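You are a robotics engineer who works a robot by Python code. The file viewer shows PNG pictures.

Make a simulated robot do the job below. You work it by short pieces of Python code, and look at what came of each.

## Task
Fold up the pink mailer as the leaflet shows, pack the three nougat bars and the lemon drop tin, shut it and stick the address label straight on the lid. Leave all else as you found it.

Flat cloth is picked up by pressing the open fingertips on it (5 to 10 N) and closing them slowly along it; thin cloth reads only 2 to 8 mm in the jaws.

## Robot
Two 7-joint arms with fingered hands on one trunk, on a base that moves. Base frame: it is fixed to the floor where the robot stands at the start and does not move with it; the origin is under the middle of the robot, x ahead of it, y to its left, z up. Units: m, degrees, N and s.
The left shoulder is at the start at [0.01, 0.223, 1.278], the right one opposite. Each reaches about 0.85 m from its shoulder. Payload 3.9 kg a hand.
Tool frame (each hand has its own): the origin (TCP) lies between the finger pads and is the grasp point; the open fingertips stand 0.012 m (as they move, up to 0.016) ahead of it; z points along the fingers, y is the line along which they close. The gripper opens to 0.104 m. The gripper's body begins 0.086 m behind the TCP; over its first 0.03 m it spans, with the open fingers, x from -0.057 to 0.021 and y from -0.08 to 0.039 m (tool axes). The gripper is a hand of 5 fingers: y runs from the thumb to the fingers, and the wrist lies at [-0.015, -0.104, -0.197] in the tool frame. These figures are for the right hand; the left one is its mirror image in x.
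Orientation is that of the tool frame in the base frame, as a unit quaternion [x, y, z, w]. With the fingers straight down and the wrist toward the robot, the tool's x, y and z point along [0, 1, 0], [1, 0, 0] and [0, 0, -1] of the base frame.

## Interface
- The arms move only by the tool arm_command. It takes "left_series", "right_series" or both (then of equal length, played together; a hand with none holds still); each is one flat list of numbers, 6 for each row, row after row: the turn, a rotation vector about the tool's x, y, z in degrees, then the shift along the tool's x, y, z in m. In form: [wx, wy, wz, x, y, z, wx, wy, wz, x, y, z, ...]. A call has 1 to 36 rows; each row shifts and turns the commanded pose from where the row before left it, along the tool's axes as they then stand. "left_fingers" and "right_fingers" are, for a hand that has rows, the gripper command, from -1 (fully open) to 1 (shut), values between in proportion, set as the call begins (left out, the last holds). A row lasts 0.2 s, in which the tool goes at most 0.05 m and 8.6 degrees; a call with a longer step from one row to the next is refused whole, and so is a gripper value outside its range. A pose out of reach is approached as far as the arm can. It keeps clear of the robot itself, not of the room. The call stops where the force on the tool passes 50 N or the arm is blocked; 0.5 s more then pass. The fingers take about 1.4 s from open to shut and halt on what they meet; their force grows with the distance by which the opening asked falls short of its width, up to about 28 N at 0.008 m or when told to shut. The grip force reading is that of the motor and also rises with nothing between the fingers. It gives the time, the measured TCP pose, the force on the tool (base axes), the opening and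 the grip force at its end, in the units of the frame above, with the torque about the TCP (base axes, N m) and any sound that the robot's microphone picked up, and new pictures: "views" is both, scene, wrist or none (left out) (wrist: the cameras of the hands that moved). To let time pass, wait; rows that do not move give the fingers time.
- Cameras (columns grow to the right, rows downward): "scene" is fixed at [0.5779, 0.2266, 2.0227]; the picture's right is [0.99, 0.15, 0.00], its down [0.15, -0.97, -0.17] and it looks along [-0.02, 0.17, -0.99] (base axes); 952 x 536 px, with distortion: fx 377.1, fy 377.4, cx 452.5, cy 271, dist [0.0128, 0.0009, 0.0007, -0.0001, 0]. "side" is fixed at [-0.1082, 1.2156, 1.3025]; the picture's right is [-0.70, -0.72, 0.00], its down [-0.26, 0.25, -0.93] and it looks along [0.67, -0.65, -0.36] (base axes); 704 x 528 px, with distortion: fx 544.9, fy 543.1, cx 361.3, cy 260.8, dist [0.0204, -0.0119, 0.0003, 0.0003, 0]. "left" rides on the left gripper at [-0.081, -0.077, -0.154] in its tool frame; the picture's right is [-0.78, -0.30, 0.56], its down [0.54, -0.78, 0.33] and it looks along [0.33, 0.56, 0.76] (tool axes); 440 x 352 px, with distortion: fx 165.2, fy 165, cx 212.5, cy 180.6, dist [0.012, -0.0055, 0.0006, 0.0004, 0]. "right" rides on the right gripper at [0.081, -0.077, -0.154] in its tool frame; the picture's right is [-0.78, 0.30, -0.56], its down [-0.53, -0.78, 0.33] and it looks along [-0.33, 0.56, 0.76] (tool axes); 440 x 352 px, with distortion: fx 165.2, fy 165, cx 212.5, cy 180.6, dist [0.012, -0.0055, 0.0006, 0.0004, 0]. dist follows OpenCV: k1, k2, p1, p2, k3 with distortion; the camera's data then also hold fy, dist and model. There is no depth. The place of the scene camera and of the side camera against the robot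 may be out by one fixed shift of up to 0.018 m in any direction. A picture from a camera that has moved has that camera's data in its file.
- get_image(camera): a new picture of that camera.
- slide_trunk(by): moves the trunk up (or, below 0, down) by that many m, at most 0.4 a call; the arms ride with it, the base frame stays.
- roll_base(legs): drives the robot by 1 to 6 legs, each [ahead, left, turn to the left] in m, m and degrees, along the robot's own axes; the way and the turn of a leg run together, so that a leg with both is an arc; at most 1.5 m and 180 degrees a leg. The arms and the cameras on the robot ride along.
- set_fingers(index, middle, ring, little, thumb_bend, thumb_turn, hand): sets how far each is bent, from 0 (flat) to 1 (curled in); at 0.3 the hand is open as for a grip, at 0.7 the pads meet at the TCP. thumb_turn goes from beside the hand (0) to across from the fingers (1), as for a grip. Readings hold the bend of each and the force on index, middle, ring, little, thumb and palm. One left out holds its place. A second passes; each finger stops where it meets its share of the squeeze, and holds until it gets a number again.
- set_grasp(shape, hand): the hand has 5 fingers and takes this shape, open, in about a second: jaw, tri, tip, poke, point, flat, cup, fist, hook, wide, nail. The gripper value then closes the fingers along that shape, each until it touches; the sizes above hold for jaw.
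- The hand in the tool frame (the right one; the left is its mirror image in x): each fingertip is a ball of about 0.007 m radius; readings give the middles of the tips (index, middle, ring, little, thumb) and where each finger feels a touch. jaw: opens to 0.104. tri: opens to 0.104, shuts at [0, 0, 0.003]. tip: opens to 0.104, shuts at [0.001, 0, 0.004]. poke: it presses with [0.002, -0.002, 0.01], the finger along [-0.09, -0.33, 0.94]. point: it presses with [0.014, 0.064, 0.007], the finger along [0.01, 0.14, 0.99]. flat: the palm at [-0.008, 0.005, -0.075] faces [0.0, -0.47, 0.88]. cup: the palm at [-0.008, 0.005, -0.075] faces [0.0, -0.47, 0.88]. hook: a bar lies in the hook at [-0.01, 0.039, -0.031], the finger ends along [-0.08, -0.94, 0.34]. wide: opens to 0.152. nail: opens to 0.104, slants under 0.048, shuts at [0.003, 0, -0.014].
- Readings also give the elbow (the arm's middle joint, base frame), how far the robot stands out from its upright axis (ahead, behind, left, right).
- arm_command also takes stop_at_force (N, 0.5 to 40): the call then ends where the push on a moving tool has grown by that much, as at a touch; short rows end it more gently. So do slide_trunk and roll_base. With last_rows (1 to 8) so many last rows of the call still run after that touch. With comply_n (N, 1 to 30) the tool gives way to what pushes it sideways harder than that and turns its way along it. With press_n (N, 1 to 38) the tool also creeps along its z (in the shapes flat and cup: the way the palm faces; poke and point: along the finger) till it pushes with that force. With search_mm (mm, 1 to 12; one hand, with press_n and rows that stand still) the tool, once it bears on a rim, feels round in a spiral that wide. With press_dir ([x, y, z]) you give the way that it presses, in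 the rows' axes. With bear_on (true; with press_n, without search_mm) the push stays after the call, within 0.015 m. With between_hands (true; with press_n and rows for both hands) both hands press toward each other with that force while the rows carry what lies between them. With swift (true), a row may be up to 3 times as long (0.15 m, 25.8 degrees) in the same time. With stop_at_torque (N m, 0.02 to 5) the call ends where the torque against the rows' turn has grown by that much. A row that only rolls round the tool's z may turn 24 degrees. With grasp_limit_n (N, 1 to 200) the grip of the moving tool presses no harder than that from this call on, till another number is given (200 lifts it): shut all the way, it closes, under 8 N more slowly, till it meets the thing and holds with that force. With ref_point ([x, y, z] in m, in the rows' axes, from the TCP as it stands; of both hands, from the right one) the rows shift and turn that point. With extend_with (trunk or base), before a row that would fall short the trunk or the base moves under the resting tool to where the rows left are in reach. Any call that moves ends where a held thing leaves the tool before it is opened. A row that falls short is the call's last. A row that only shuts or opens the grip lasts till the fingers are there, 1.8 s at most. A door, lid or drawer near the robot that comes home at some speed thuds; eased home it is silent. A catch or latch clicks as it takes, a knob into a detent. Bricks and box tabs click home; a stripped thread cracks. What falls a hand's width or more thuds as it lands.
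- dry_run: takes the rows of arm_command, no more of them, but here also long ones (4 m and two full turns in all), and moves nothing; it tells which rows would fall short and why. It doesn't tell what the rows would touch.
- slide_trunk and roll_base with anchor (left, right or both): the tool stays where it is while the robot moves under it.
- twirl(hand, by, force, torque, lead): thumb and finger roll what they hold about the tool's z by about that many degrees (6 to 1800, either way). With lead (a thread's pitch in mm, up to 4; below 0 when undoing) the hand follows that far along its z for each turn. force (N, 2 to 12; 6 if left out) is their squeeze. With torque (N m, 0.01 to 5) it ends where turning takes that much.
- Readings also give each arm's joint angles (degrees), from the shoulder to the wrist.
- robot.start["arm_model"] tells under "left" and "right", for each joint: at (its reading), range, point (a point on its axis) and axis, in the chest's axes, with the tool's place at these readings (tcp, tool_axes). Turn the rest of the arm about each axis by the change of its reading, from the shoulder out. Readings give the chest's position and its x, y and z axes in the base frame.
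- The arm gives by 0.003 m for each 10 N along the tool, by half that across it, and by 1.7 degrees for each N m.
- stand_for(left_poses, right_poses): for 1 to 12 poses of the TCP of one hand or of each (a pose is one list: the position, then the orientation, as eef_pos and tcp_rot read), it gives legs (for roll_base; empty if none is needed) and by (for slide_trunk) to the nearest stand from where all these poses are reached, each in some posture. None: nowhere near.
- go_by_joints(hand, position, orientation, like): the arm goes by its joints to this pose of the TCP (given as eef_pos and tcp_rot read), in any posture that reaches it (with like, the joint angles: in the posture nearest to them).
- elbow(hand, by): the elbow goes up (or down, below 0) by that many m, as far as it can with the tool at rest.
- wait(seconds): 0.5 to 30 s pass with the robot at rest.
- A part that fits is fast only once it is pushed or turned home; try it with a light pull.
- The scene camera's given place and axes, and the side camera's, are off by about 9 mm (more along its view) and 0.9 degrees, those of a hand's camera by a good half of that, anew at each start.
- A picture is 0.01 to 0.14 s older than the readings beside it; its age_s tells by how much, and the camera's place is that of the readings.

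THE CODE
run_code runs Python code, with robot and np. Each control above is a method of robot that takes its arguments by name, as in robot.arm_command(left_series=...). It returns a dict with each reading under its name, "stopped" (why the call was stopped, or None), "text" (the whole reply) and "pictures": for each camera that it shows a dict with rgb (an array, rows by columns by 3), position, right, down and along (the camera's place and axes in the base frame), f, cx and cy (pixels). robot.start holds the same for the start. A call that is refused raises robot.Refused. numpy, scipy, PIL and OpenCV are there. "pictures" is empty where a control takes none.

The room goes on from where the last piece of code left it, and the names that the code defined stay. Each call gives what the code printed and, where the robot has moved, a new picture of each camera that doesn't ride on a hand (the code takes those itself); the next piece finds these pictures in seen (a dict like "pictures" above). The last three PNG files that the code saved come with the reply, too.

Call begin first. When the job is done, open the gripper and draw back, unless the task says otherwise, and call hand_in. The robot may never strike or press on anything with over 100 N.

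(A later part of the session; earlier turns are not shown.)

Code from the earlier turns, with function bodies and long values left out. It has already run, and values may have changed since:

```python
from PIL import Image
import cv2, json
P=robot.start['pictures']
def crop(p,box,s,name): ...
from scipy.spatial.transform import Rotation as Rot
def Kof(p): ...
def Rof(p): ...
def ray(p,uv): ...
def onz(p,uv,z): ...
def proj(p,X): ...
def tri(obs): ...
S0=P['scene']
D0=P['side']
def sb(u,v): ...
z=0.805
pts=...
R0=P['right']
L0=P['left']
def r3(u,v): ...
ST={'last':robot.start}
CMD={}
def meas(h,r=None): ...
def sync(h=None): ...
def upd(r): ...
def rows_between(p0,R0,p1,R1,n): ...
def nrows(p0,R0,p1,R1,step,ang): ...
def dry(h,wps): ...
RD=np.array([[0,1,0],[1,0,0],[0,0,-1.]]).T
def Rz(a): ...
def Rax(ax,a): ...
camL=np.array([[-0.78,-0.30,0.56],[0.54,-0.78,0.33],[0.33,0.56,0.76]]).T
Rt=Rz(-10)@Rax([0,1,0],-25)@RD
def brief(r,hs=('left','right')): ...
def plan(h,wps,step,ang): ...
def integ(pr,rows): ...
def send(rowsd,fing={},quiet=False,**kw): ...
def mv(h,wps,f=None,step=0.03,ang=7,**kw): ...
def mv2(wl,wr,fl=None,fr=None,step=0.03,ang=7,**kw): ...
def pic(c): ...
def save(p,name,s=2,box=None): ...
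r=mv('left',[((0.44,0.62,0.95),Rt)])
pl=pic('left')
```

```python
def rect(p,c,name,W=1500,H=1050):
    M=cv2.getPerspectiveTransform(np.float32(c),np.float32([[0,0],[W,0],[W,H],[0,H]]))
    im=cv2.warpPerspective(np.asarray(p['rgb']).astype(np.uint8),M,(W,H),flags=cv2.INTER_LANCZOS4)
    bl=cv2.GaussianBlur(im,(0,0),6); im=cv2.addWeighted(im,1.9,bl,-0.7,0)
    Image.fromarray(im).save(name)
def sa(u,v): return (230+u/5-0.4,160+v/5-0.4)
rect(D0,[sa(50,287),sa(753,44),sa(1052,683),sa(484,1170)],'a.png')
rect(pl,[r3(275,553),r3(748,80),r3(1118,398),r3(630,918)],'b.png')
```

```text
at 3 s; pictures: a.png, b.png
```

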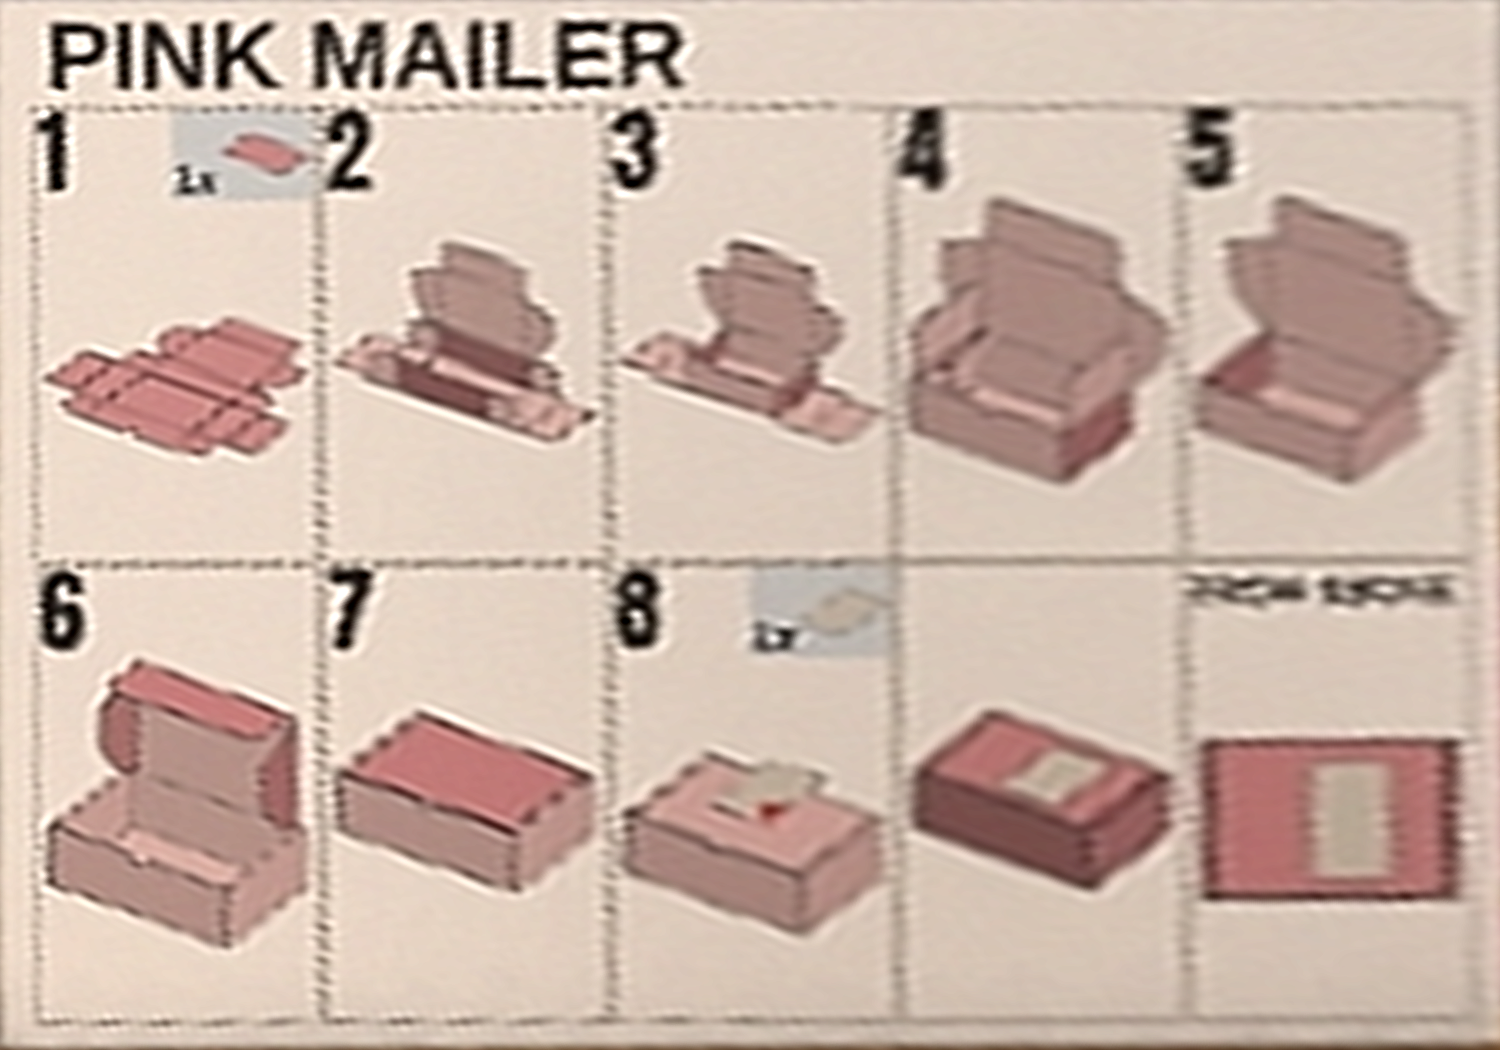

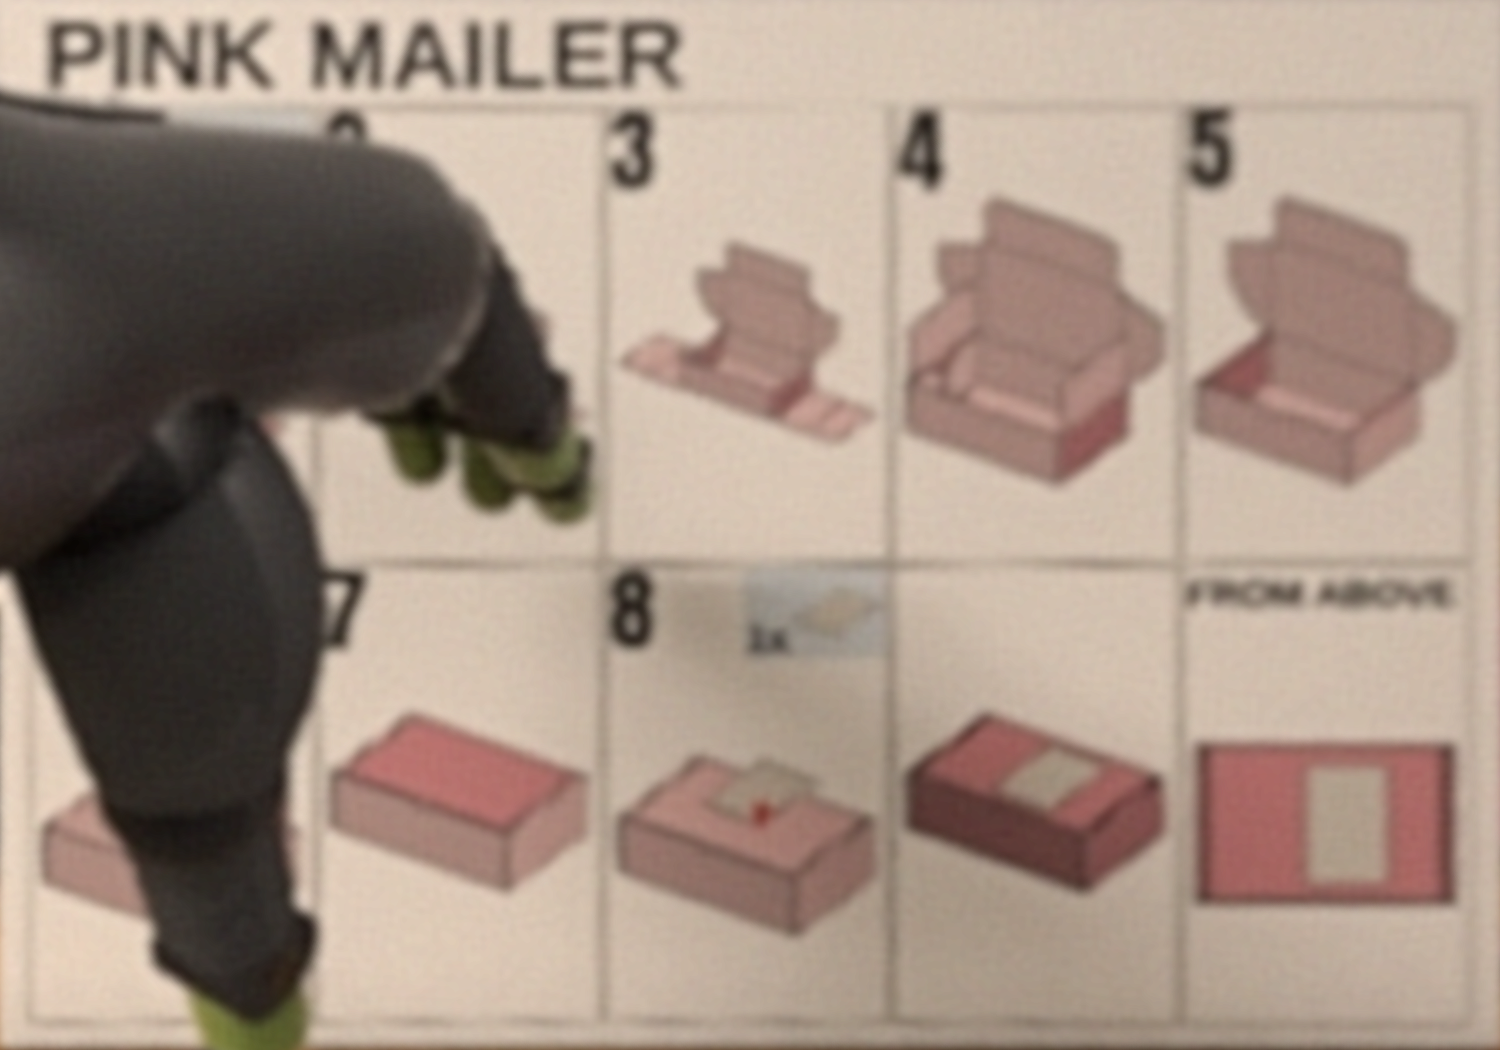

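```python
r=mv('left',[((0.30,0.60,1.0),Rz(0)@RD),((0.22,0.66,1.03),Rz(45)@RD)])
ims=[]
def snap(box=(380,60,704,360)):
    p=pic('side'); ims.append(np.asarray(Image.fromarray(p['rgb']).crop(box)))
for sh in ['point','poke','nail','flat','hook','tip']:
    r=upd(robot.set_grasp(shape=sh,hand='left')); print(sh,r['left_bend'],r['left_fingertips'])
    if sh=='nail':
        r=mv('left',[(None,None,1)],f=0.3,quiet=True); print(sh,r['left_bend'],r['left_fingertips'],r['left_finger_gap'])
    snap()
Image.fromarray(np.vstack([np.hstack(ims[:3]),np.hstack(ims[3:])])).resize((1458,900),Image.BICUBIC).save('a.png')
```

```text
t=6.7 stop=None ["left joints allow a turn about the tool's z of: [130.0, -60.0]"]
  L p=[0.2228 0.6597 1.0306] F=[ 0.1 -0.1 -0.1] gap=0.1037 ff=[0.0, 0.0, 0.1, 0.0, 0.1, 0.0] el=[-0.0873  0.4635  1.0747] q=[-28.3, 43.8, 64.3, 109.9, 44.1, -87.0, 15.7]
point [0.27, 0.98, 0.96, 0.97, 0.97, 0.6] [[-0.0143, 0.0616, 0.0027], [0.0091, -0.0068, -0.055], [0.0255, -0.0102, -0.0575], [0.0376, -0.0109, -0.0632], [-0.0184, 0.032, -0.026]]
poke [0.67, 0.9, 0.93, 0.92, 1.0, 0.95] [[-0.0016, 0.0053, 0.0033], [0.009, -0.004, -0.0403], [0.0256, -0.0071, -0.0518], [0.0379, -0.009, -0.0562], [-0.0095, -0.001, -0.0387]]
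nail [0.32, 0.93, 0.95, 0.96, 0.33, 0.98] [[0.0, 0.0551, 0.002], [0.0094, -0.0046, -0.0465], [0.0259, -0.0063, -0.0545], [0.0359, -0.008, -0.0619], [0.0, -0.0569, 0.0024]]
nail [0.68, 0.93, 0.95, 0.96, 0.47, 1.0] [[-0.0022, 0.0251, -0.0145], [0.0094, -0.0046, -0.0465], [0.0252, -0.0069, -0.0558], [0.0371, -0.0084, -0.0615], [-0.0015, -0.0261, -0.015]] 0.0363
flat [0.01, 0.04, 0.08, 0.12, 0.33, 0.11] [[-0.0113, 0.0942, -0.0226], [0.0112, 0.0997, -0.0129], [0.0329, 0.0885, -0.0161], [0.056, 0.0687, -0.0287], [-0.0467, 0.054, -0.0473]]
hook [0.55, 0.49, 0.56, 0.61, 0.77, 0.15] [[-0.0082, 0.036, -0.0142], [0.0106, 0.0402, -0.008], [0.0284, 0.033, -0.0159], [0.0485, 0.0261, -0.0283], [-0.0478, 0.0491, -0.0414]]
tip [0.32, 0.9, 0.93, 0.94, 0.34, 0.94] [[-0.0004, 0.056, 0.0029], [0.009, -0.0015, -0.0418], [0.0247, -0.0074, -0.0525], [0.0368, -0.0082, -0.0585], [-0.0053, -0.0552, 0.003]]
at 16 s; pictures: scene, side, a.png
```

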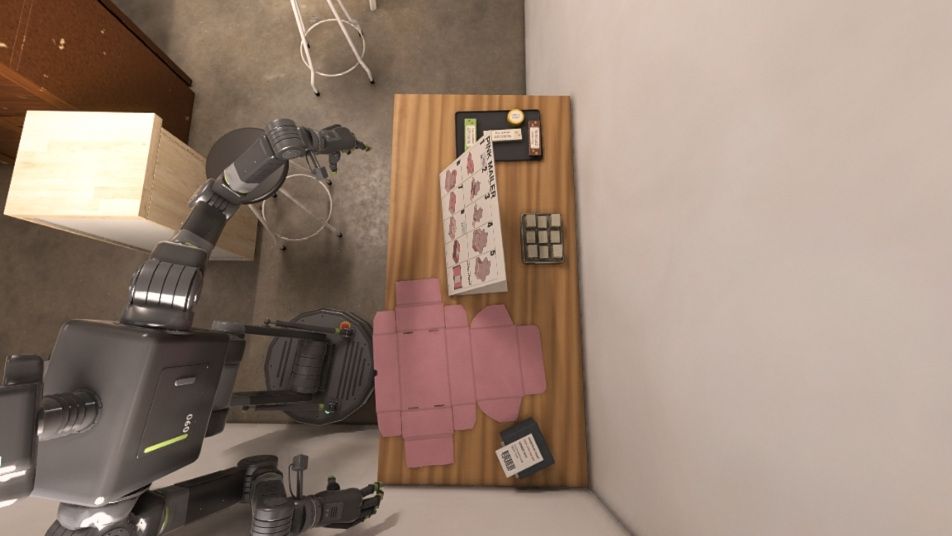

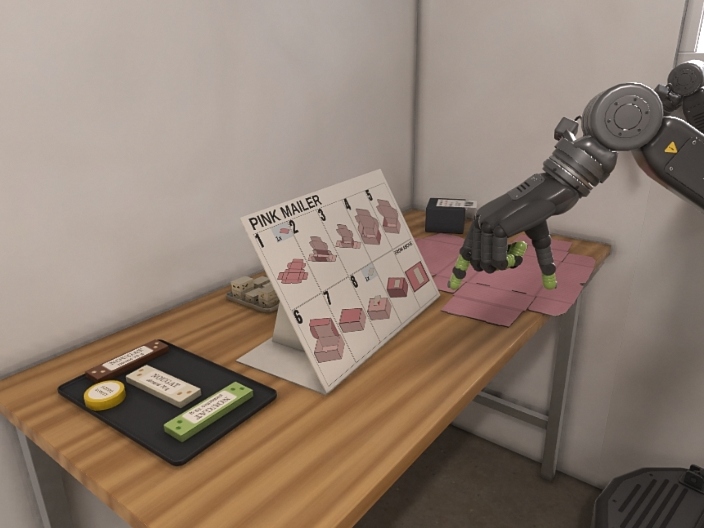

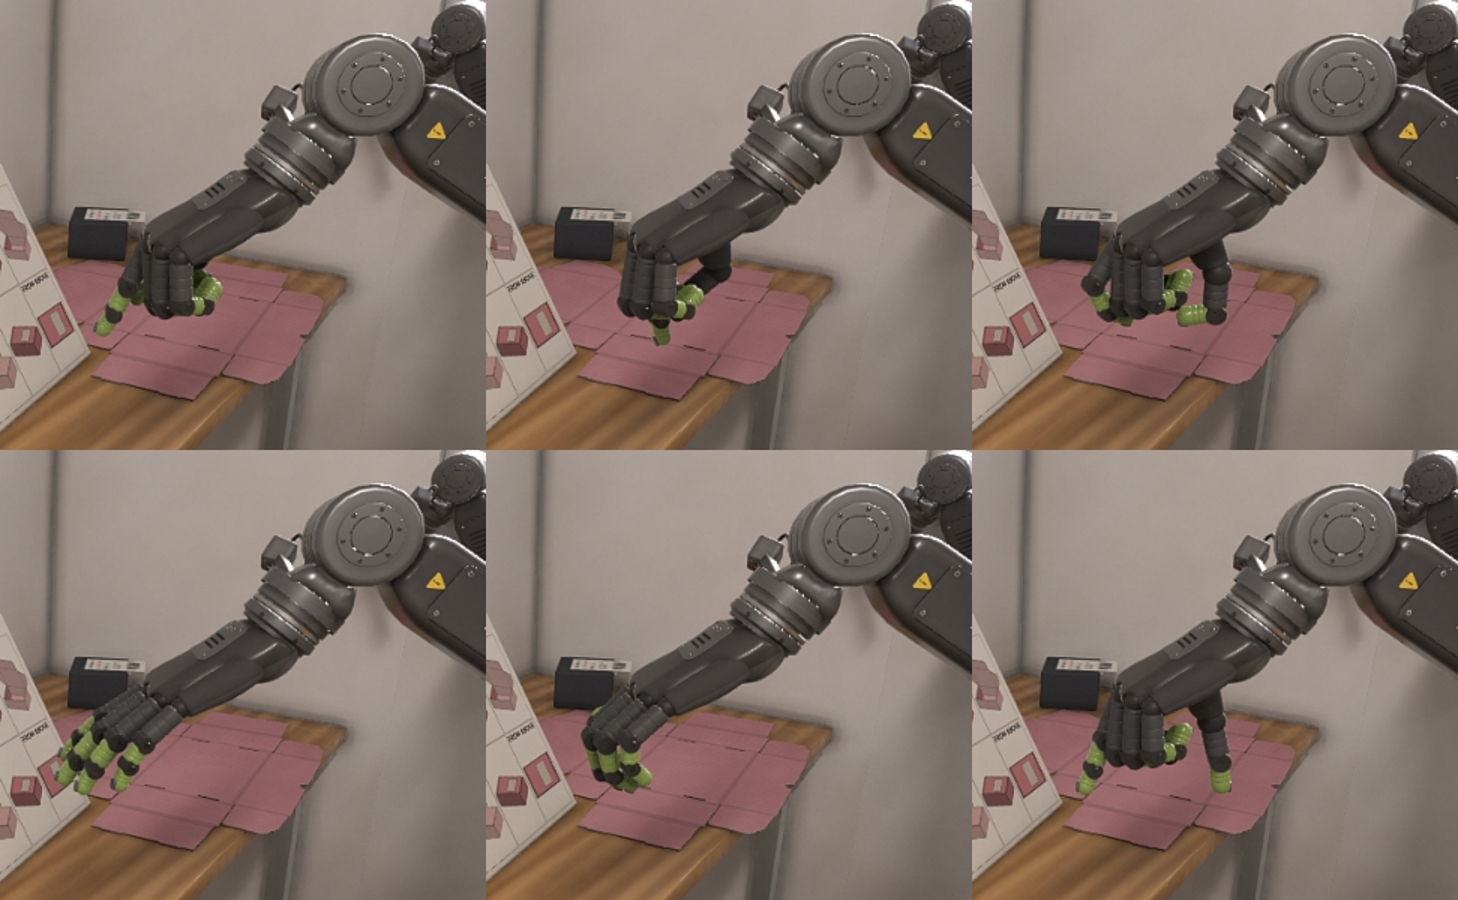

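```python
ims=[]
r=upd(robot.set_grasp(shape='jaw',hand='left'))
def sf(h,i=None,m=None,rg=None,l=None,tb=None,tt=None,q=False):
    a={k:v for k,v in dict(index=i,middle=m,ring=rg,little=l,thumb_bend=tb,thumb_turn=tt).items() if v is not None}
    r=upd(robot.set_fingers(hand=h,**a))
    if not q: print(r[h+'_bend'],r[h+'_fingertips'],r[h+'_finger forces'])
    return r
for b,tb,tt in [(0,0,1),(0.15,0.15,1),(0.3,0.3,1),(0.45,0,0.5),(0.6,0,0),(0.75,0.5,0),(0.9,1,0)]:
    sf('left',b,b,b,b,tb,tt)
    if b in (0,0.45,0.6,0.9): snap()
sf('left',0,1,1,1,1,0.6); snap()
sf('left',0,0,1,1,1,0.0); snap()
Image.fromarray(np.vstack([np.hstack(ims[:3]),np.hstack(ims[3:])])).resize((1458,900),Image.BICUBIC).save('a.png')
```

```text
[0.15, 0.04, 0.0, 0.1, 0.03, 0.95] [[-0.0101, 0.0813, -0.0103], [0.0114, 0.1012, -0.0155], [0.0324, 0.0976, -0.0246], [0.0511, 0.07, -0.0288], [-0.0017, -0.0778, -0.0066]] [0.1, 0.0, 0.0, 0.0, 0.1, 0.1]
[0.15, 0.15, 0.15, 0.14, 0.14, 1.0] [[-0.0087, 0.0795, -0.0078], [0.011, 0.0843, -0.0029], [0.0296, 0.0796, -0.0091], [0.0485, 0.0682, -0.0267], [-0.0007, -0.071, -0.0026]] [0.0, 0.1, 0.0, 0.0, 0.1, 0.0]
[0.3, 0.3, 0.3, 0.32, 0.3, 0.97] [[-0.0053, 0.0589, 0.0029], [0.011, 0.0589, 0.0037], [0.0281, 0.0595, 0.0002], [0.0428, 0.0562, -0.018], [-0.0001, -0.0592, 0.0017]] [0.0, 0.0, 0.0, 0.0, 0.1, 0.0]
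[0.44, 0.45, 0.45, 0.45, 0.05, 0.64] [[-0.006, 0.0396, 0.0041], [0.0106, 0.0396, 0.0044], [0.0274, 0.0394, -0.0001], [0.0433, 0.0413, -0.0114], [-0.0505, -0.0764, -0.0181]] [0.0, 0.0, 0.0, 0.0, 0.0, 0.0]
[0.6, 0.6, 0.6, 0.6, 0.01, 0.25] [[-0.0063, 0.0204, 0.0033], [0.0111, 0.0199, 0.0045], [0.0286, 0.0189, 0.0002], [0.0417, 0.0225, -0.0119], [-0.0947, -0.0626, -0.0559]] [0.0, 0.1, 0.0, 0.0, 0.1, 0.0]
[0.75, 0.75, 0.75, 0.74, 0.38, 0.11] [[-0.0047, -0.0048, -0.0048], [0.0104, -0.0028, -0.0055], [0.0263, -0.0026, -0.0083], [0.0415, 0.0009, -0.0185], [-0.1024, -0.0075, -0.0743]] [0.0, 0.0, 0.1, 0.1, 0.1, 0.0]
[0.83, 0.87, 0.86, 0.85, 0.99, 0.09] [[-0.0036, -0.0164, -0.0206], [0.0091, -0.0159, -0.0313], [0.0231, -0.0183, -0.0339], [0.0336, -0.0164, -0.0352], [-0.0397, 0.0436, -0.0525]] [0.0, 0.1, 0.0, 0.0, 0.1, 0.0]
[0.5, 0.98, 0.97, 0.92, 1.0, 0.61] [[-0.0063, 0.0338, 0.0034], [0.0092, -0.0099, -0.0542], [0.0236, -0.0143, -0.0582], [0.0311, -0.017, -0.0517], [-0.0356, 0.0382, -0.0425]] [0.1, 0.0, 0.0, 0.0, 0.1, 0.0]
[0.04, 0.77, 1.0, 0.99, 1.0, 0.81] [[-0.011, 0.0924, -0.0198], [0.0102, 0.0066, -0.0198], [0.0251, -0.0077, -0.0627], [0.036, -0.0093, -0.0659], [-0.0235, 0.0358, -0.0353]] [0.0, 0.1, 0.0, 0.0, 0.0, 0.1]
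at 29 s; pictures: scene, side, a.png
```

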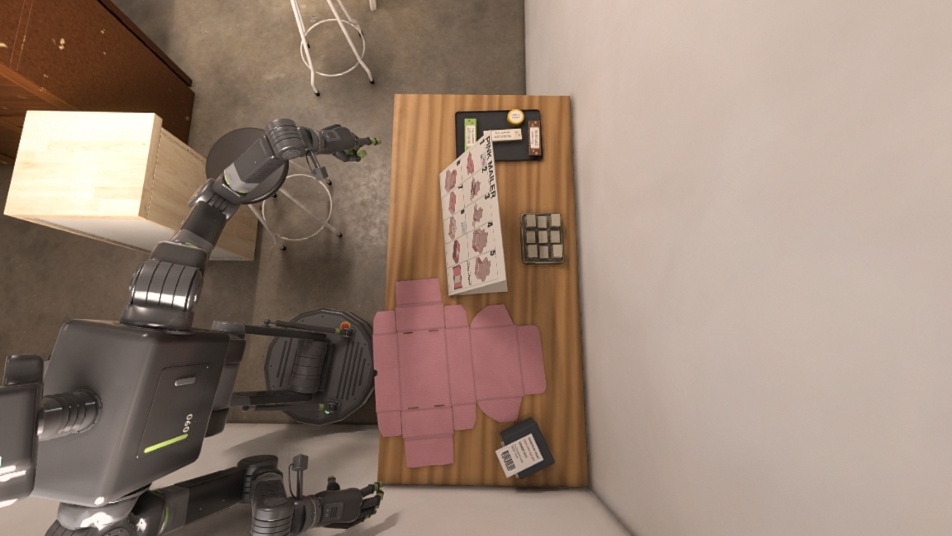

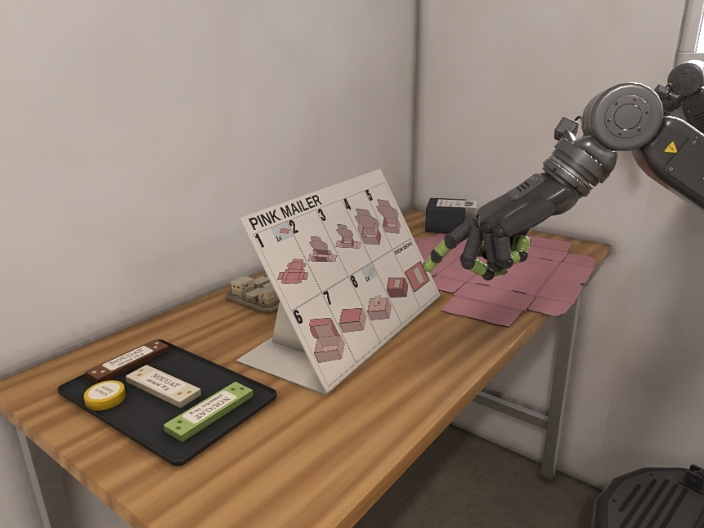

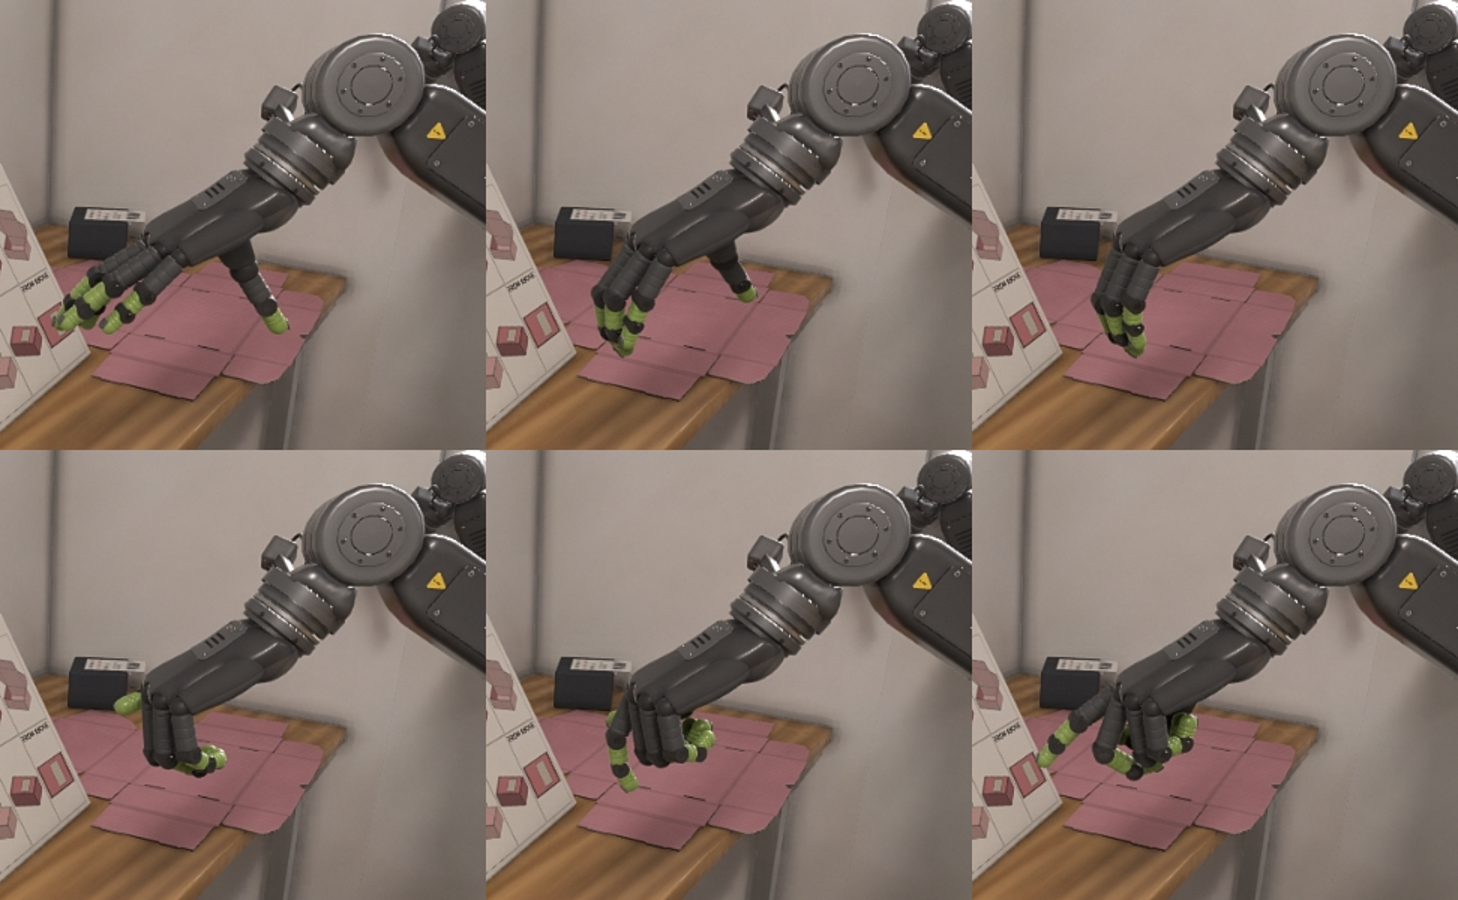

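```python
def sf(h,i=None,m=None,rg=None,l=None,tb=None,tt=None,q=False,w=1.0):
    a={k:v for k,v in dict(index=i,middle=m,ring=rg,little=l,thumb_bend=tb,thumb_turn=tt).items() if v is not None}
    r=upd(robot.set_fingers(hand=h,**a))
    if w: r=upd(robot.wait(seconds=w))
    if not q: print(r[h+'_bend'],r[h+'_fingertips'],r[h+'_finger forces'])
    return r
def shape(h,s,q=False):
    robot.set_grasp(shape=s,hand=h); r=upd(robot.wait(seconds=0.8))
    if not q: print(s,r[h+'_bend'],r[h+'_fingertips'])
    return r
shape('left','jaw')
r=mv('left',[((0.30,0.50,1.03),Rz(0)@RD),((0.38,0.25,1.0),Rz(-10)@RD)])
r=mv('right',[((0.40,-0.10,1.0),Rz(10)@RD)])
r=upd(robot.roll_base(legs=[[0.0,0.15,0],[0.03,0,8]])); sync(); brief(r); print(r['robot x, y, heading'],r['stands out'],r['chest position'])
```

```text
jaw [0.31, 0.3, 0.3, 0.3, 0.3, 0.97] [[-0.0061, 0.0573, 0.0025], [0.0114, 0.0583, 0.0038], [0.0273, 0.0587, 0.0004], [0.0436, 0.0565, -0.0197], [-0.0005, -0.0585, 0.0013]]
t=34.7 stop=None ["left joints allow a turn about the tool's z of: [220.0, -40.0]"]
  L p=[0.3841 0.2493 1.0007] F=[ 0.5  0.5 -0.5] gap=0.1026 ff=[0.1, 0.0, 0.0, 0.0, 0.1, 0.0] el=[0.0807 0.4613 1.0617] q=[13.2, 47.0, -14.2, 132.9, 38.1, -87.8, 30.1]
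t=36.0 stop=stopped in row 3 (right hand): the arm was blocked (forearm on something outside); the commanded pose is now the measured one ["right joints allow a turn about the tool's z of: [30.0, -240.0]", 'the right forearm leant on something, up to 42 N', 'hardest press of base, trunk or arm so far: 37 N', 'stops so far: 1', 'stopped in row 3 (right hand): the arm was blocked (forearm on something outside); the commanded pose is now the measured one']
  R p=[ 0.4012 -0.1042  1.0069] F=[-0.8  0.  -0.4] gap=0.1036 ff=[0.0, 0.1, 0.0, 0.0, 0.0, 0.0] el=[ 0.1303 -0.2385  0.972 ] q=[18.3, 4.0, -20.1, 128.6, 2.8, -108.1, 14.6]
t=38.3 stop=None ['the right forearm leant on something, up to 16 N', 'hardest press of base, trunk or arm so far: 37 N', 'stops so far: 1']
  L p=[0.3711 0.4509 1.002 ] F=[-0.3 -0.2 -0.3] gap=0.1026 ff=[0.1, 0.0, 0.1, 0.1, 0.1, 0.0] el=[0.0488 0.6176 1.0602] q=[13.2, 47.0, -14.2, 133.0, 38.1, -87.8, 30.2]
  R p=[0.4401 0.0998 1.0074] F=[-0.3 -0.2  0.2] gap=0.1036 ff=[0.0, 0.0, 0.0, 0.0, 0.1, 0.0] el=[ 0.1906 -0.0682  0.9742] q=[18.4, 3.9, -20.3, 128.5, 2.4, -108.3, 14.6]
[0.0292, 0.1499, 8.1] [0.477, 0.302, 0.539, 0.303] [-0.0021, 0.1474, 1.276]
at 38 s; hardest press of base, trunk or arm so far: 37 N; pictures: scene, side
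```

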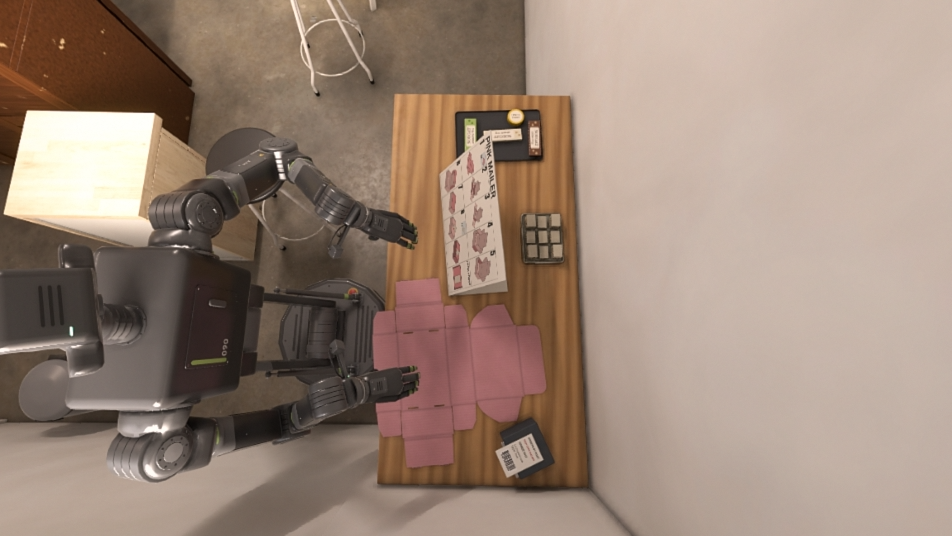

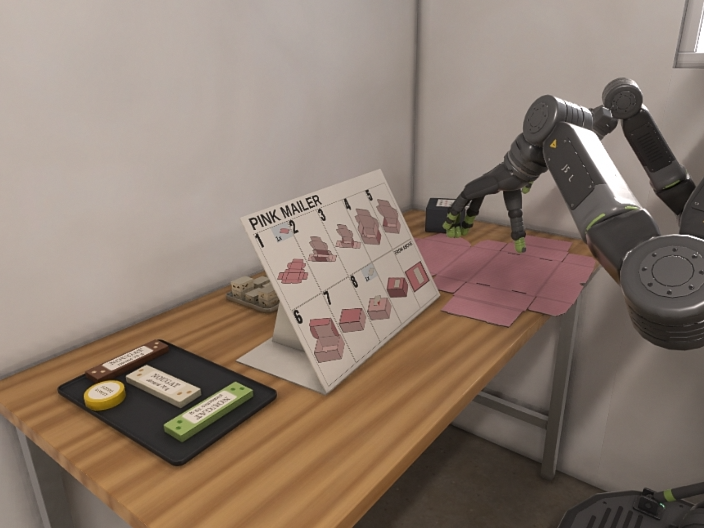

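```python
AM=robot.start['arm_model']
def fk(h,q,r=None):
    r=r or ST['last']; m=AM[h]
    R=np.array(r['chest axes'],float).T; t=np.array(r['chest position'],float)
    U,_,Vt=np.linalg.svd(R);R=U@Vt
    pts=[];axs=[]
    for a,p,q0,qq in zip(m['axis'],m['point'],m['at'],q):
        a=np.array(a)/np.linalg.norm(a);p=np.array(p)
        pts.append(R@p+t);axs.append(R@a)
        Rj=Rot.from_rotvec(a*np.radians(qq-q0)).as_matrix()
        t=t+R@(p-Rj@p);R=R@Rj
    Rt=R@np.array(m['tool_axes']).T;U,_,Vt=np.linalg.svd(Rt)
    return R@np.array(m['tcp'])+t,U@Vt,np.array(pts),np.array(axs)
def simik(h,q,wps,r=None,step=0.01,ang=3):
    q=np.array(q,float);out=[];lim=np.array(AM[h]['range'])
    p,R,_,_=fk(h,q,r)
    for p1,R1 in wps:
        p1=np.array(p1,float);n=nrows(p,R,p1,R1,step,ang);rv=Rot.from_matrix(R.T@R1).as_rotvec()
        for i in range(1,n+1):
            pt=p+(p1-p)*i/n;Rt=R@Rot.from_rotvec(rv*i/n).as_matrix()
            for it in range(3):
                pc,Rc,pts,axs=fk(h,q,r)
                J=np.vstack([np.cross(axs,pc-pts).T,axs.T]);e=np.r_[pt-pc,Rot.from_matrix(Rt@Rc.T).as_rotvec()]
                q=np.clip(q+np.degrees(J.T@np.linalg.solve(J@J.T+1e-5*np.eye(6),e)),lim[:,0],lim[:,1])
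            out.append((q.copy(),pts,np.linalg.norm(e[:3])))
        p,R=p1,R1
    return out
for h in ('left','right'):
    p,R,pts,_=fk(h,ST['last'][h+'_joint angles']);print(p,meas(h)[0],pts[3],ST['last'][h+'_elbow'])
s=robot.start
Rt=Rz(-10)@Rax([0,1,0],-25)@RD
print(simik('left',s['left_joint angles'],[((0.44,0.62,0.95),Rt)],s)[-1][0],'vs [4.3, 45.4, 33.4, 68.0, 84.1, -60.2, -59.7]')
print(simik('left',[4.3, 45.4, 33.4, 68.0, 84.1, -60.2, -59.7],[((0.30,0.60,1.0),RD),((0.22,0.66,1.03),Rz(45)@RD)],s)[-1][0],'vs [-28.3, 43.8, 64.3, 109.9, 44.1, -87.0, 15.7]')
print(simik('left',[-28.3, 43.8, 64.3, 109.9, 44.1, -87.0, 15.7],[((0.30,0.50,1.03),RD),((0.38,0.25,1.0),Rz(-10)@RD)],s)[-1][0],'vs [13.2, 47.0, -14.2, 132.9, 38.1, -87.8, 30.1]')
print(simik('right',s['right_joint angles'],[((0.40,-0.104,1.007),Rz(9)@RD)],s)[-1][0],'vs [18.3, 4.0, -20.1, 128.6, 2.8, -108.1, 14.6]')
```

```text
[0.3731 0.4493 1.0015] [0.3711 0.4509 1.002 ] [0.0444 0.616  1.0608] [0.0488, 0.6176, 1.0602]
[0.4414 0.0983 1.0062] [0.4401 0.0998 1.0074] [ 0.1926 -0.0675  0.9717] [0.1906, -0.0682, 0.9742]
[  4.107   45.0591  33.8067  67.288   84.5866 -60.4261 -60.6031] vs [4.3, 45.4, 33.4, 68.0, 84.1, -60.2, -59.7]
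[-29.0301  43.4603  64.4963 109.4951  44.4105 -86.1844  15.1441] vs [-28.3, 43.8, 64.3, 109.9, 44.1, -87.0, 15.7]
[ 11.0368  45.3715 -11.8265 133.3078  37.5313 -88.2632  28.379 ] vs [13.2, 47.0, -14.2, 132.9, 38.1, -87.8, 30.1]
[  15.5908   -3.7766  -16.681   128.4987   -4.2874 -107.768     5.7064] vs [18.3, 4.0, -20.1, 128.6, 2.8, -108.1, 14.6]
at 38 s; hardest press of base, trunk or arm so far: 37 N; pictures: none, as the robot has not moved
```

```python
TZ=0.80
def wallR(p): return ((p[...,1]+0.234)-0.137*(p[...,0]-0.42))/np.hypot(1,0.137)
def wallB(p): return ((1.04-p[...,0])-0.137*(p[...,1]+0.151))/np.hypot(1,0.137)
def edgeF(p): return ((p[...,0]-0.4195)+0.137*(p[...,1]+0.236))/np.hypot(1,0.137)
def rectdist(P_,o,a,b):
    d=P_-o; s=np.clip(d@a/(a@a),0,1); t=np.clip(d@b/(b@b),0,1)
    return np.linalg.norm(d-s[:,None]*a-t[:,None]*b,axis=1)
LF=(np.array([0.545,0.351,0.80]),np.array([-0.094,0.405,0]),np.array([0.148,0.0345,0.265]))
LF2=(np.array([0.732,0.394,0.80]),np.array([-0.094,0.405,0]),np.array([-0.04,-0.009,0.265]))
def handsph(h,tips=None):
    tips=np.array(tips if tips is not None else ST['last'][h+'_fingertips'],float).copy()
    if h=='right': tips[:,0]*=-1
    S=[];nm=[]
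    def cap(a,b,ra,rb,n,name):
        for t in np.linspace(0,1,n): S.append(np.r_[np.array(a)*(1-t)+np.array(b)*t,ra*(1-t)+rb*t]);nm.append(name)
    mc=np.array([[-0.008,0.020,-0.068],[0.011,0.022,-0.066],[0.029,0.019,-0.069],[0.046,0.014,-0.074]])
    for i,name in enumerate(['idx','mid','ring','lit']):
        a,b=mc[i],tips[i];d=np.linalg.norm(b-a);L=[0.088,0.094,0.090,0.075][i]
        e=(b-a)/d;nrm=np.array([0,e[2],-e[1]]);nrm/=np.linalg.norm(nrm)
        l1=0.5*L;l2=0.5*L*(1 if d>0.06 else 0.85)
        x=np.clip((d*d+l1*l1-l2*l2)/(2*d),-l1,l1);k=a+e*x+nrm*np.sqrt(max(l1*l1-x*x,0))
        cap(a,k,0.011,0.009,4,name);cap(k,b,0.009,0.007,5,name)
        cap(a,[0.015+(a[0]-0.019)*0.5,-0.055,-0.135],0.012,0.022,5,'palm')
    cap([-0.003,-0.04,-0.10],tips[4],0.018,0.007,7,'thumb')
    cap([0.015,-0.07,-0.152],[0.015,-0.104,-0.197],0.037,0.045,3,'wrist')
    cap([-0.04,-0.08,-0.16],[-0.085,-0.082,-0.162],0.012,0.022,3,'cam')
    S=np.array(S)
    if h=='right': S[:,0]*=-1
    return S,nm
def guard(h,rows):
    pr=CMD[h];wps=[]
    for w in rows: pr=integ(pr,[w]);wps.append(pr)
    o=simik(h,ST['last'][h+'_joint angles'],wps,step=0.03,ang=9)
    res={}
    def note(k,v): res[k]=min(res.get(k,9),round(float(v),3))
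    for q,pts,e in o:
        arm=np.array([pts[3]*(1-t)+pts[5]*t for t in (0,.33,.66,1)])
        note('armwall',wallR(arm).min()-0.045); note('armleaf',rectdist(arm,*LF).min()-0.045)
        note('armtable',np.hypot(np.maximum(-edgeF(arm),0),np.maximum(arm[:,2]-TZ,0)).min()-0.045)
    S,nm=handsph(h)
    for p,R in wps:
        W=S[:,:3]@R.T+p
        note('handwall',(np.minimum(wallR(W),wallB(W))-S[:,3]).min()); note('handleaf',(np.minimum(rectdist(W,*LF),rectdist(W,*LF2))-S[:,3]).min())
    return res,o[-1][0]
GL={'armwall':0.035,'armleaf':0.02,'armtable':0.02,'handwall':0.01,'handleaf':0.008}
if '_send0' not in globals(): _send0=send
def send(rowsd,fing={},quiet=False,force=False,**kw):
    for h,rw in rowsd.items():
        g,q=guard(h,rw); bad={k:v for k,v in g.items() if v<GL[k]}
        if bad and not force: raise RuntimeError(f'guard {h} {bad} q={q}')
    return _send0(rowsd,fing,quiet,**kw)
BX={'o':np.array([0.5035,0.114,0.80]),'a':13.6}
def B(u,v,w): return BX['o']+Rz(BX['a'])@np.array([u,v,w])
def toB(p): return Rz(BX['a']).T@(np.array(p)-BX['o'])
def O(yaw=0,pitch=0,roll=0): return Rz(BX['a']+yaw)@Rax([0,1,0],-pitch)@Rax([1,0,0],roll)@RD
def tipo(h,k=0): return np.array(ST['last'][h+'_fingertips'][k],float)
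def tipw(h,k=0): p,R=meas(h); return p+R@tipo(h,k)
def at(X,R,off): return (np.array(X)-R@np.array(off),R)
shape('right','point'); shape('left','point')
offR=tipo('right')
Rr=O(15,-10)
r=mv('right',[at(B(0.02,-0.04,0.04),Rr,offR)])
r=mv('right',[at(B(0.02,-0.04,-0.01),Rr,offR)],step=0.003,stop_at_force=3)
print(tipw('right'),r['right_fingertips'][0])
```

```text
point [0.29, 1.0, 1.0, 1.0, 0.99, 0.87] [[0.0133, 0.0582, 0.003], [-0.0086, -0.0084, -0.0572], [-0.0248, -0.0092, -0.0628], [-0.0374, -0.0098, -0.0666], [0.018, 0.0315, -0.0269]]
point [0.28, 1.0, 1.0, 1.0, 0.99, 0.87] [[-0.0129, 0.0598, 0.0028], [0.0093, -0.0076, -0.0582], [0.025, -0.009, -0.0638], [0.037, -0.0093, -0.0671], [-0.0174, 0.0314, -0.027]]
t=45.5 stop=None ["right joints allow a turn about the tool's z of: [90.0, -180.0]", 'hardest press of base, trunk or arm so far: 37 N', 'stops so far: 1']
  R p=[0.4896 0.0413 0.8522] F=[ 0.7 -0.1 -0.6] gap=0.0 ff=[0.1, 0.0, 0.1, 0.1, 0.0, 0.0] el=[ 0.1858 -0.15    0.9793] q=[15.3, 18.7, -19.5, 102.2, 22.3, -82.7, 2.9]
t=48.6 stop=stopped in row 13 (right hand): the force on the tool changed by as much as was asked; the commanded pose now lies on the row's line, as far along as the tool got ["right joints allow a turn about the tool's z of: [80.0, -140.0]", 'hardest press of base, trunk or arm so far: 37 N', 'stops so far: 1', "stopped in row 13 (right hand): the force on the tool changed by as much as was asked; the commanded pose now lies on the row's line, as far along as the tool got"]
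  R p=[0.4919 0.0402 0.821 ] F=[-0.8  0.  -0.9] gap=0.0956 ff=[0.0, 0.1, 0.1, 0.1, 0.1, 0.0] el=[ 0.1766 -0.1493  0.9761] q=[13.8, 18.2, -20.2, 97.9, 21.4, -77.3, 1.8]
[0.5404 0.0824 0.8114] [0.0138, 0.0635, -0.0015]
at 49 s; hardest press of base, trunk or arm so far: 37 N; pictures: scene, side
```

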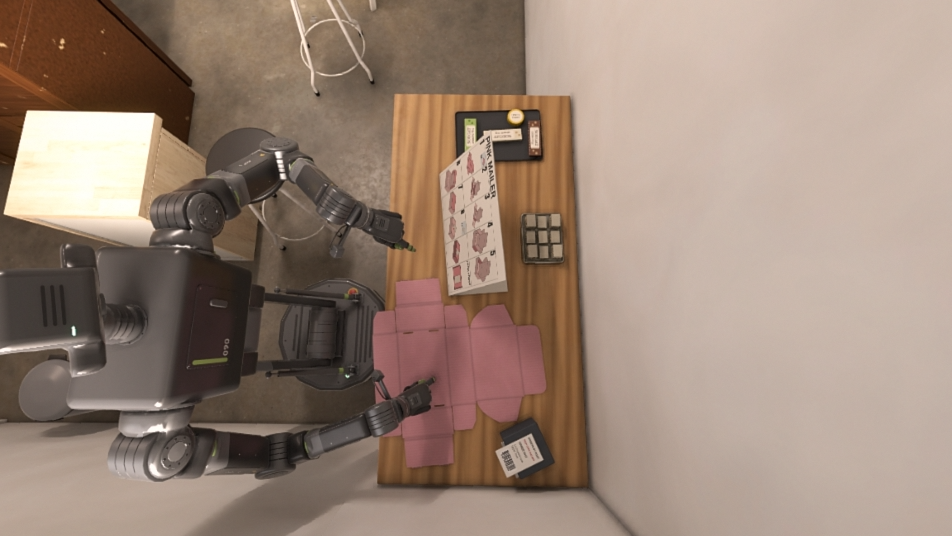

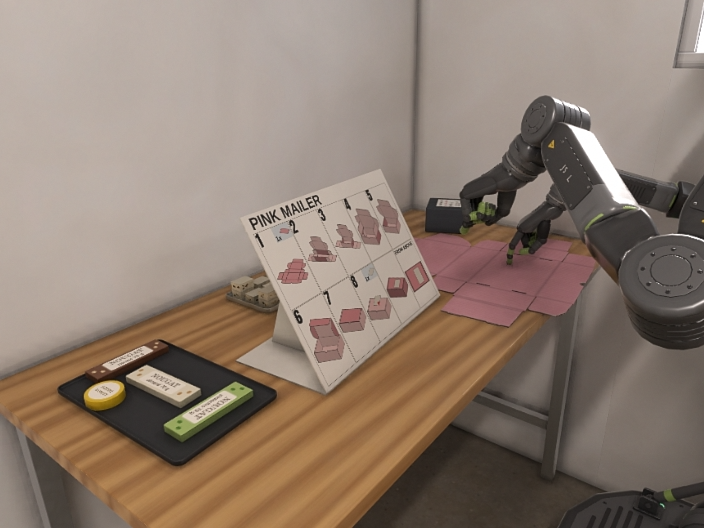

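```python
for i in range(6):
    p,R=CMD['right']
    r=mv('right',[(p+[0,0,-0.0015],R,1),(None,None,3)],quiet=True)
    print(meas('right')[0],CMD['right'][0][2].round(4),tipw('right'),r['right_fingertips'][0],r['right_ft_force'],r['right_finger forces'])
print(r['text'])
```

```text
[0.4907 0.0414 0.8197] 0.8195 [0.5385 0.0831 0.8094] [0.0138, 0.0627, -0.0006] [-0.6, -0.9, 1.2] [1.0, 0.0, 0.0, 0.0, 0.0, 0.0]
[0.4906 0.0412 0.8194] 0.818 [0.5383 0.083  0.8094] [0.0138, 0.0627, -0.0006] [-0.1, -0.7, 2.9] [2.9, 0.1, 0.0, 0.1, 0.0, 0.1]
[0.4908 0.0416 0.8184] 0.8165 [0.5386 0.0834 0.8089] [0.0138, 0.0627, -0.0006] [-0.2, -0.6, 4.7] [5.0, 0.0, 0.1, 0.0, 0.0, 0.0]
[0.4922 0.0427 0.8191] 0.815 [0.5388 0.0839 0.8097] [0.0139, 0.0614, -0.0002] [-0.2, 0.5, 6.8] [7.4, 0.0, 0.0, 0.0, 0.0, 0.1]
  !dev right 0.0061 1.3
[0.4923 0.0427 0.819 ] 0.819 [0.5396 0.0843 0.8082] [0.0139, 0.0624, 0.0014] [-1.4, -1.7, 10.2] [9.8, 0.0, 0.0, 0.0, 0.0, 0.0]
[0.492  0.0424 0.8181] 0.8175 [0.5388 0.0828 0.8088] [0.0131, 0.0612, 0.0002] [-1.6, -2.0, 10.1] [10.8, 0.0, 0.0, 0.0, 0.0, 0.1]
time: 54.5
left_eef_pos: [0.3723, 0.4511, 0.9998]
left_tcp_rot: [0.719, 0.695, 0.001, -0.002]
left_ft_force: [0.5, 0.2, 0.2]
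left_mean force: [0.01, 0.03, 0.04]
left_moment: [0.01, 0.04, -0.01]
left_finger_gap: 0.0
left_gripper_force: 0.1
left_shape: point
left_bend: [0.28, 1.0, 1.0, 1.0, 0.99, 0.87]
left_finger forces: [0.1, 0.1, 0.0, 0.0, 0.0, 0.0]
left_fingertips: [[-0.0129, 0.0598, 0.0028], [0.0093, -0.0076, -0.0582], [0.025, -0.009, -0.0638], [0.037, -0.0093, -0.0671], [-0.0174, 0.0314, -0.027]]
left_joint angles: [13.1, 47.0, -14.2, 132.9, 38.1, -87.7, 30.2]
left_elbow: [0.0441, 0.6182, 1.0609]
right_eef_pos: [0.492, 0.0424, 0.8181]
right_tcp_rot: [0.509, 0.857, -0.064, -0.039]
right_ft_force: [-1.6, -2.0, 10.1]
right_mean force: [-1.62, -1.4, 10.4]
right_moment: [0.38, -0.52, -0.01]
right_finger_gap: 0.096
right_gripper_force: 0.0
right_shape: point
right_bend: [0.29, 1.0, 1.0, 1.0, 0.99, 0.87]
right_finger forces: [10.8, 0.0, 0.0, 0.0, 0.0, 0.1]
right_fingertips: [[0.0131, 0.0612, 0.0002], [-0.0086, -0.0084, -0.0572], [-0.0248, -0.0092, -0.0628], [-0.0374, -0.0098, -0.0666], [0.018, 0.0315, -0.0269]]
right_touch: [[0.0137, 0.0675, 0.0055], -, -, -, -]
right_joint angles: [12.9, 18.2, -19.9, 97.9, 21.3, -74.9, 1.5]
right_elbow: [0.1723, -0.1495, 0.979]
right joints allow a turn about the tool's z of: [80.0, -130.0]
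trunk travel left (down, up): [-0.392, 0.0]
robot x, y, heading: [0.0293, 0.15, 8.1]
stands out: [0.507, 0.301, 0.539, 0.388]
chest position: [-0.001, 0.1495, 1.2758]
chest axes: [[0.99, 0.1411, 0.0007], [-0.1411, 0.99, -0.0009], [-0.0008, 0.0008, 1.0]]
hardest press of base, trunk or arm so far: 37 N
stops so far: 1
at 55 s; hardest press of base, trunk or arm so far: 37 N; pictures: scene, side
```

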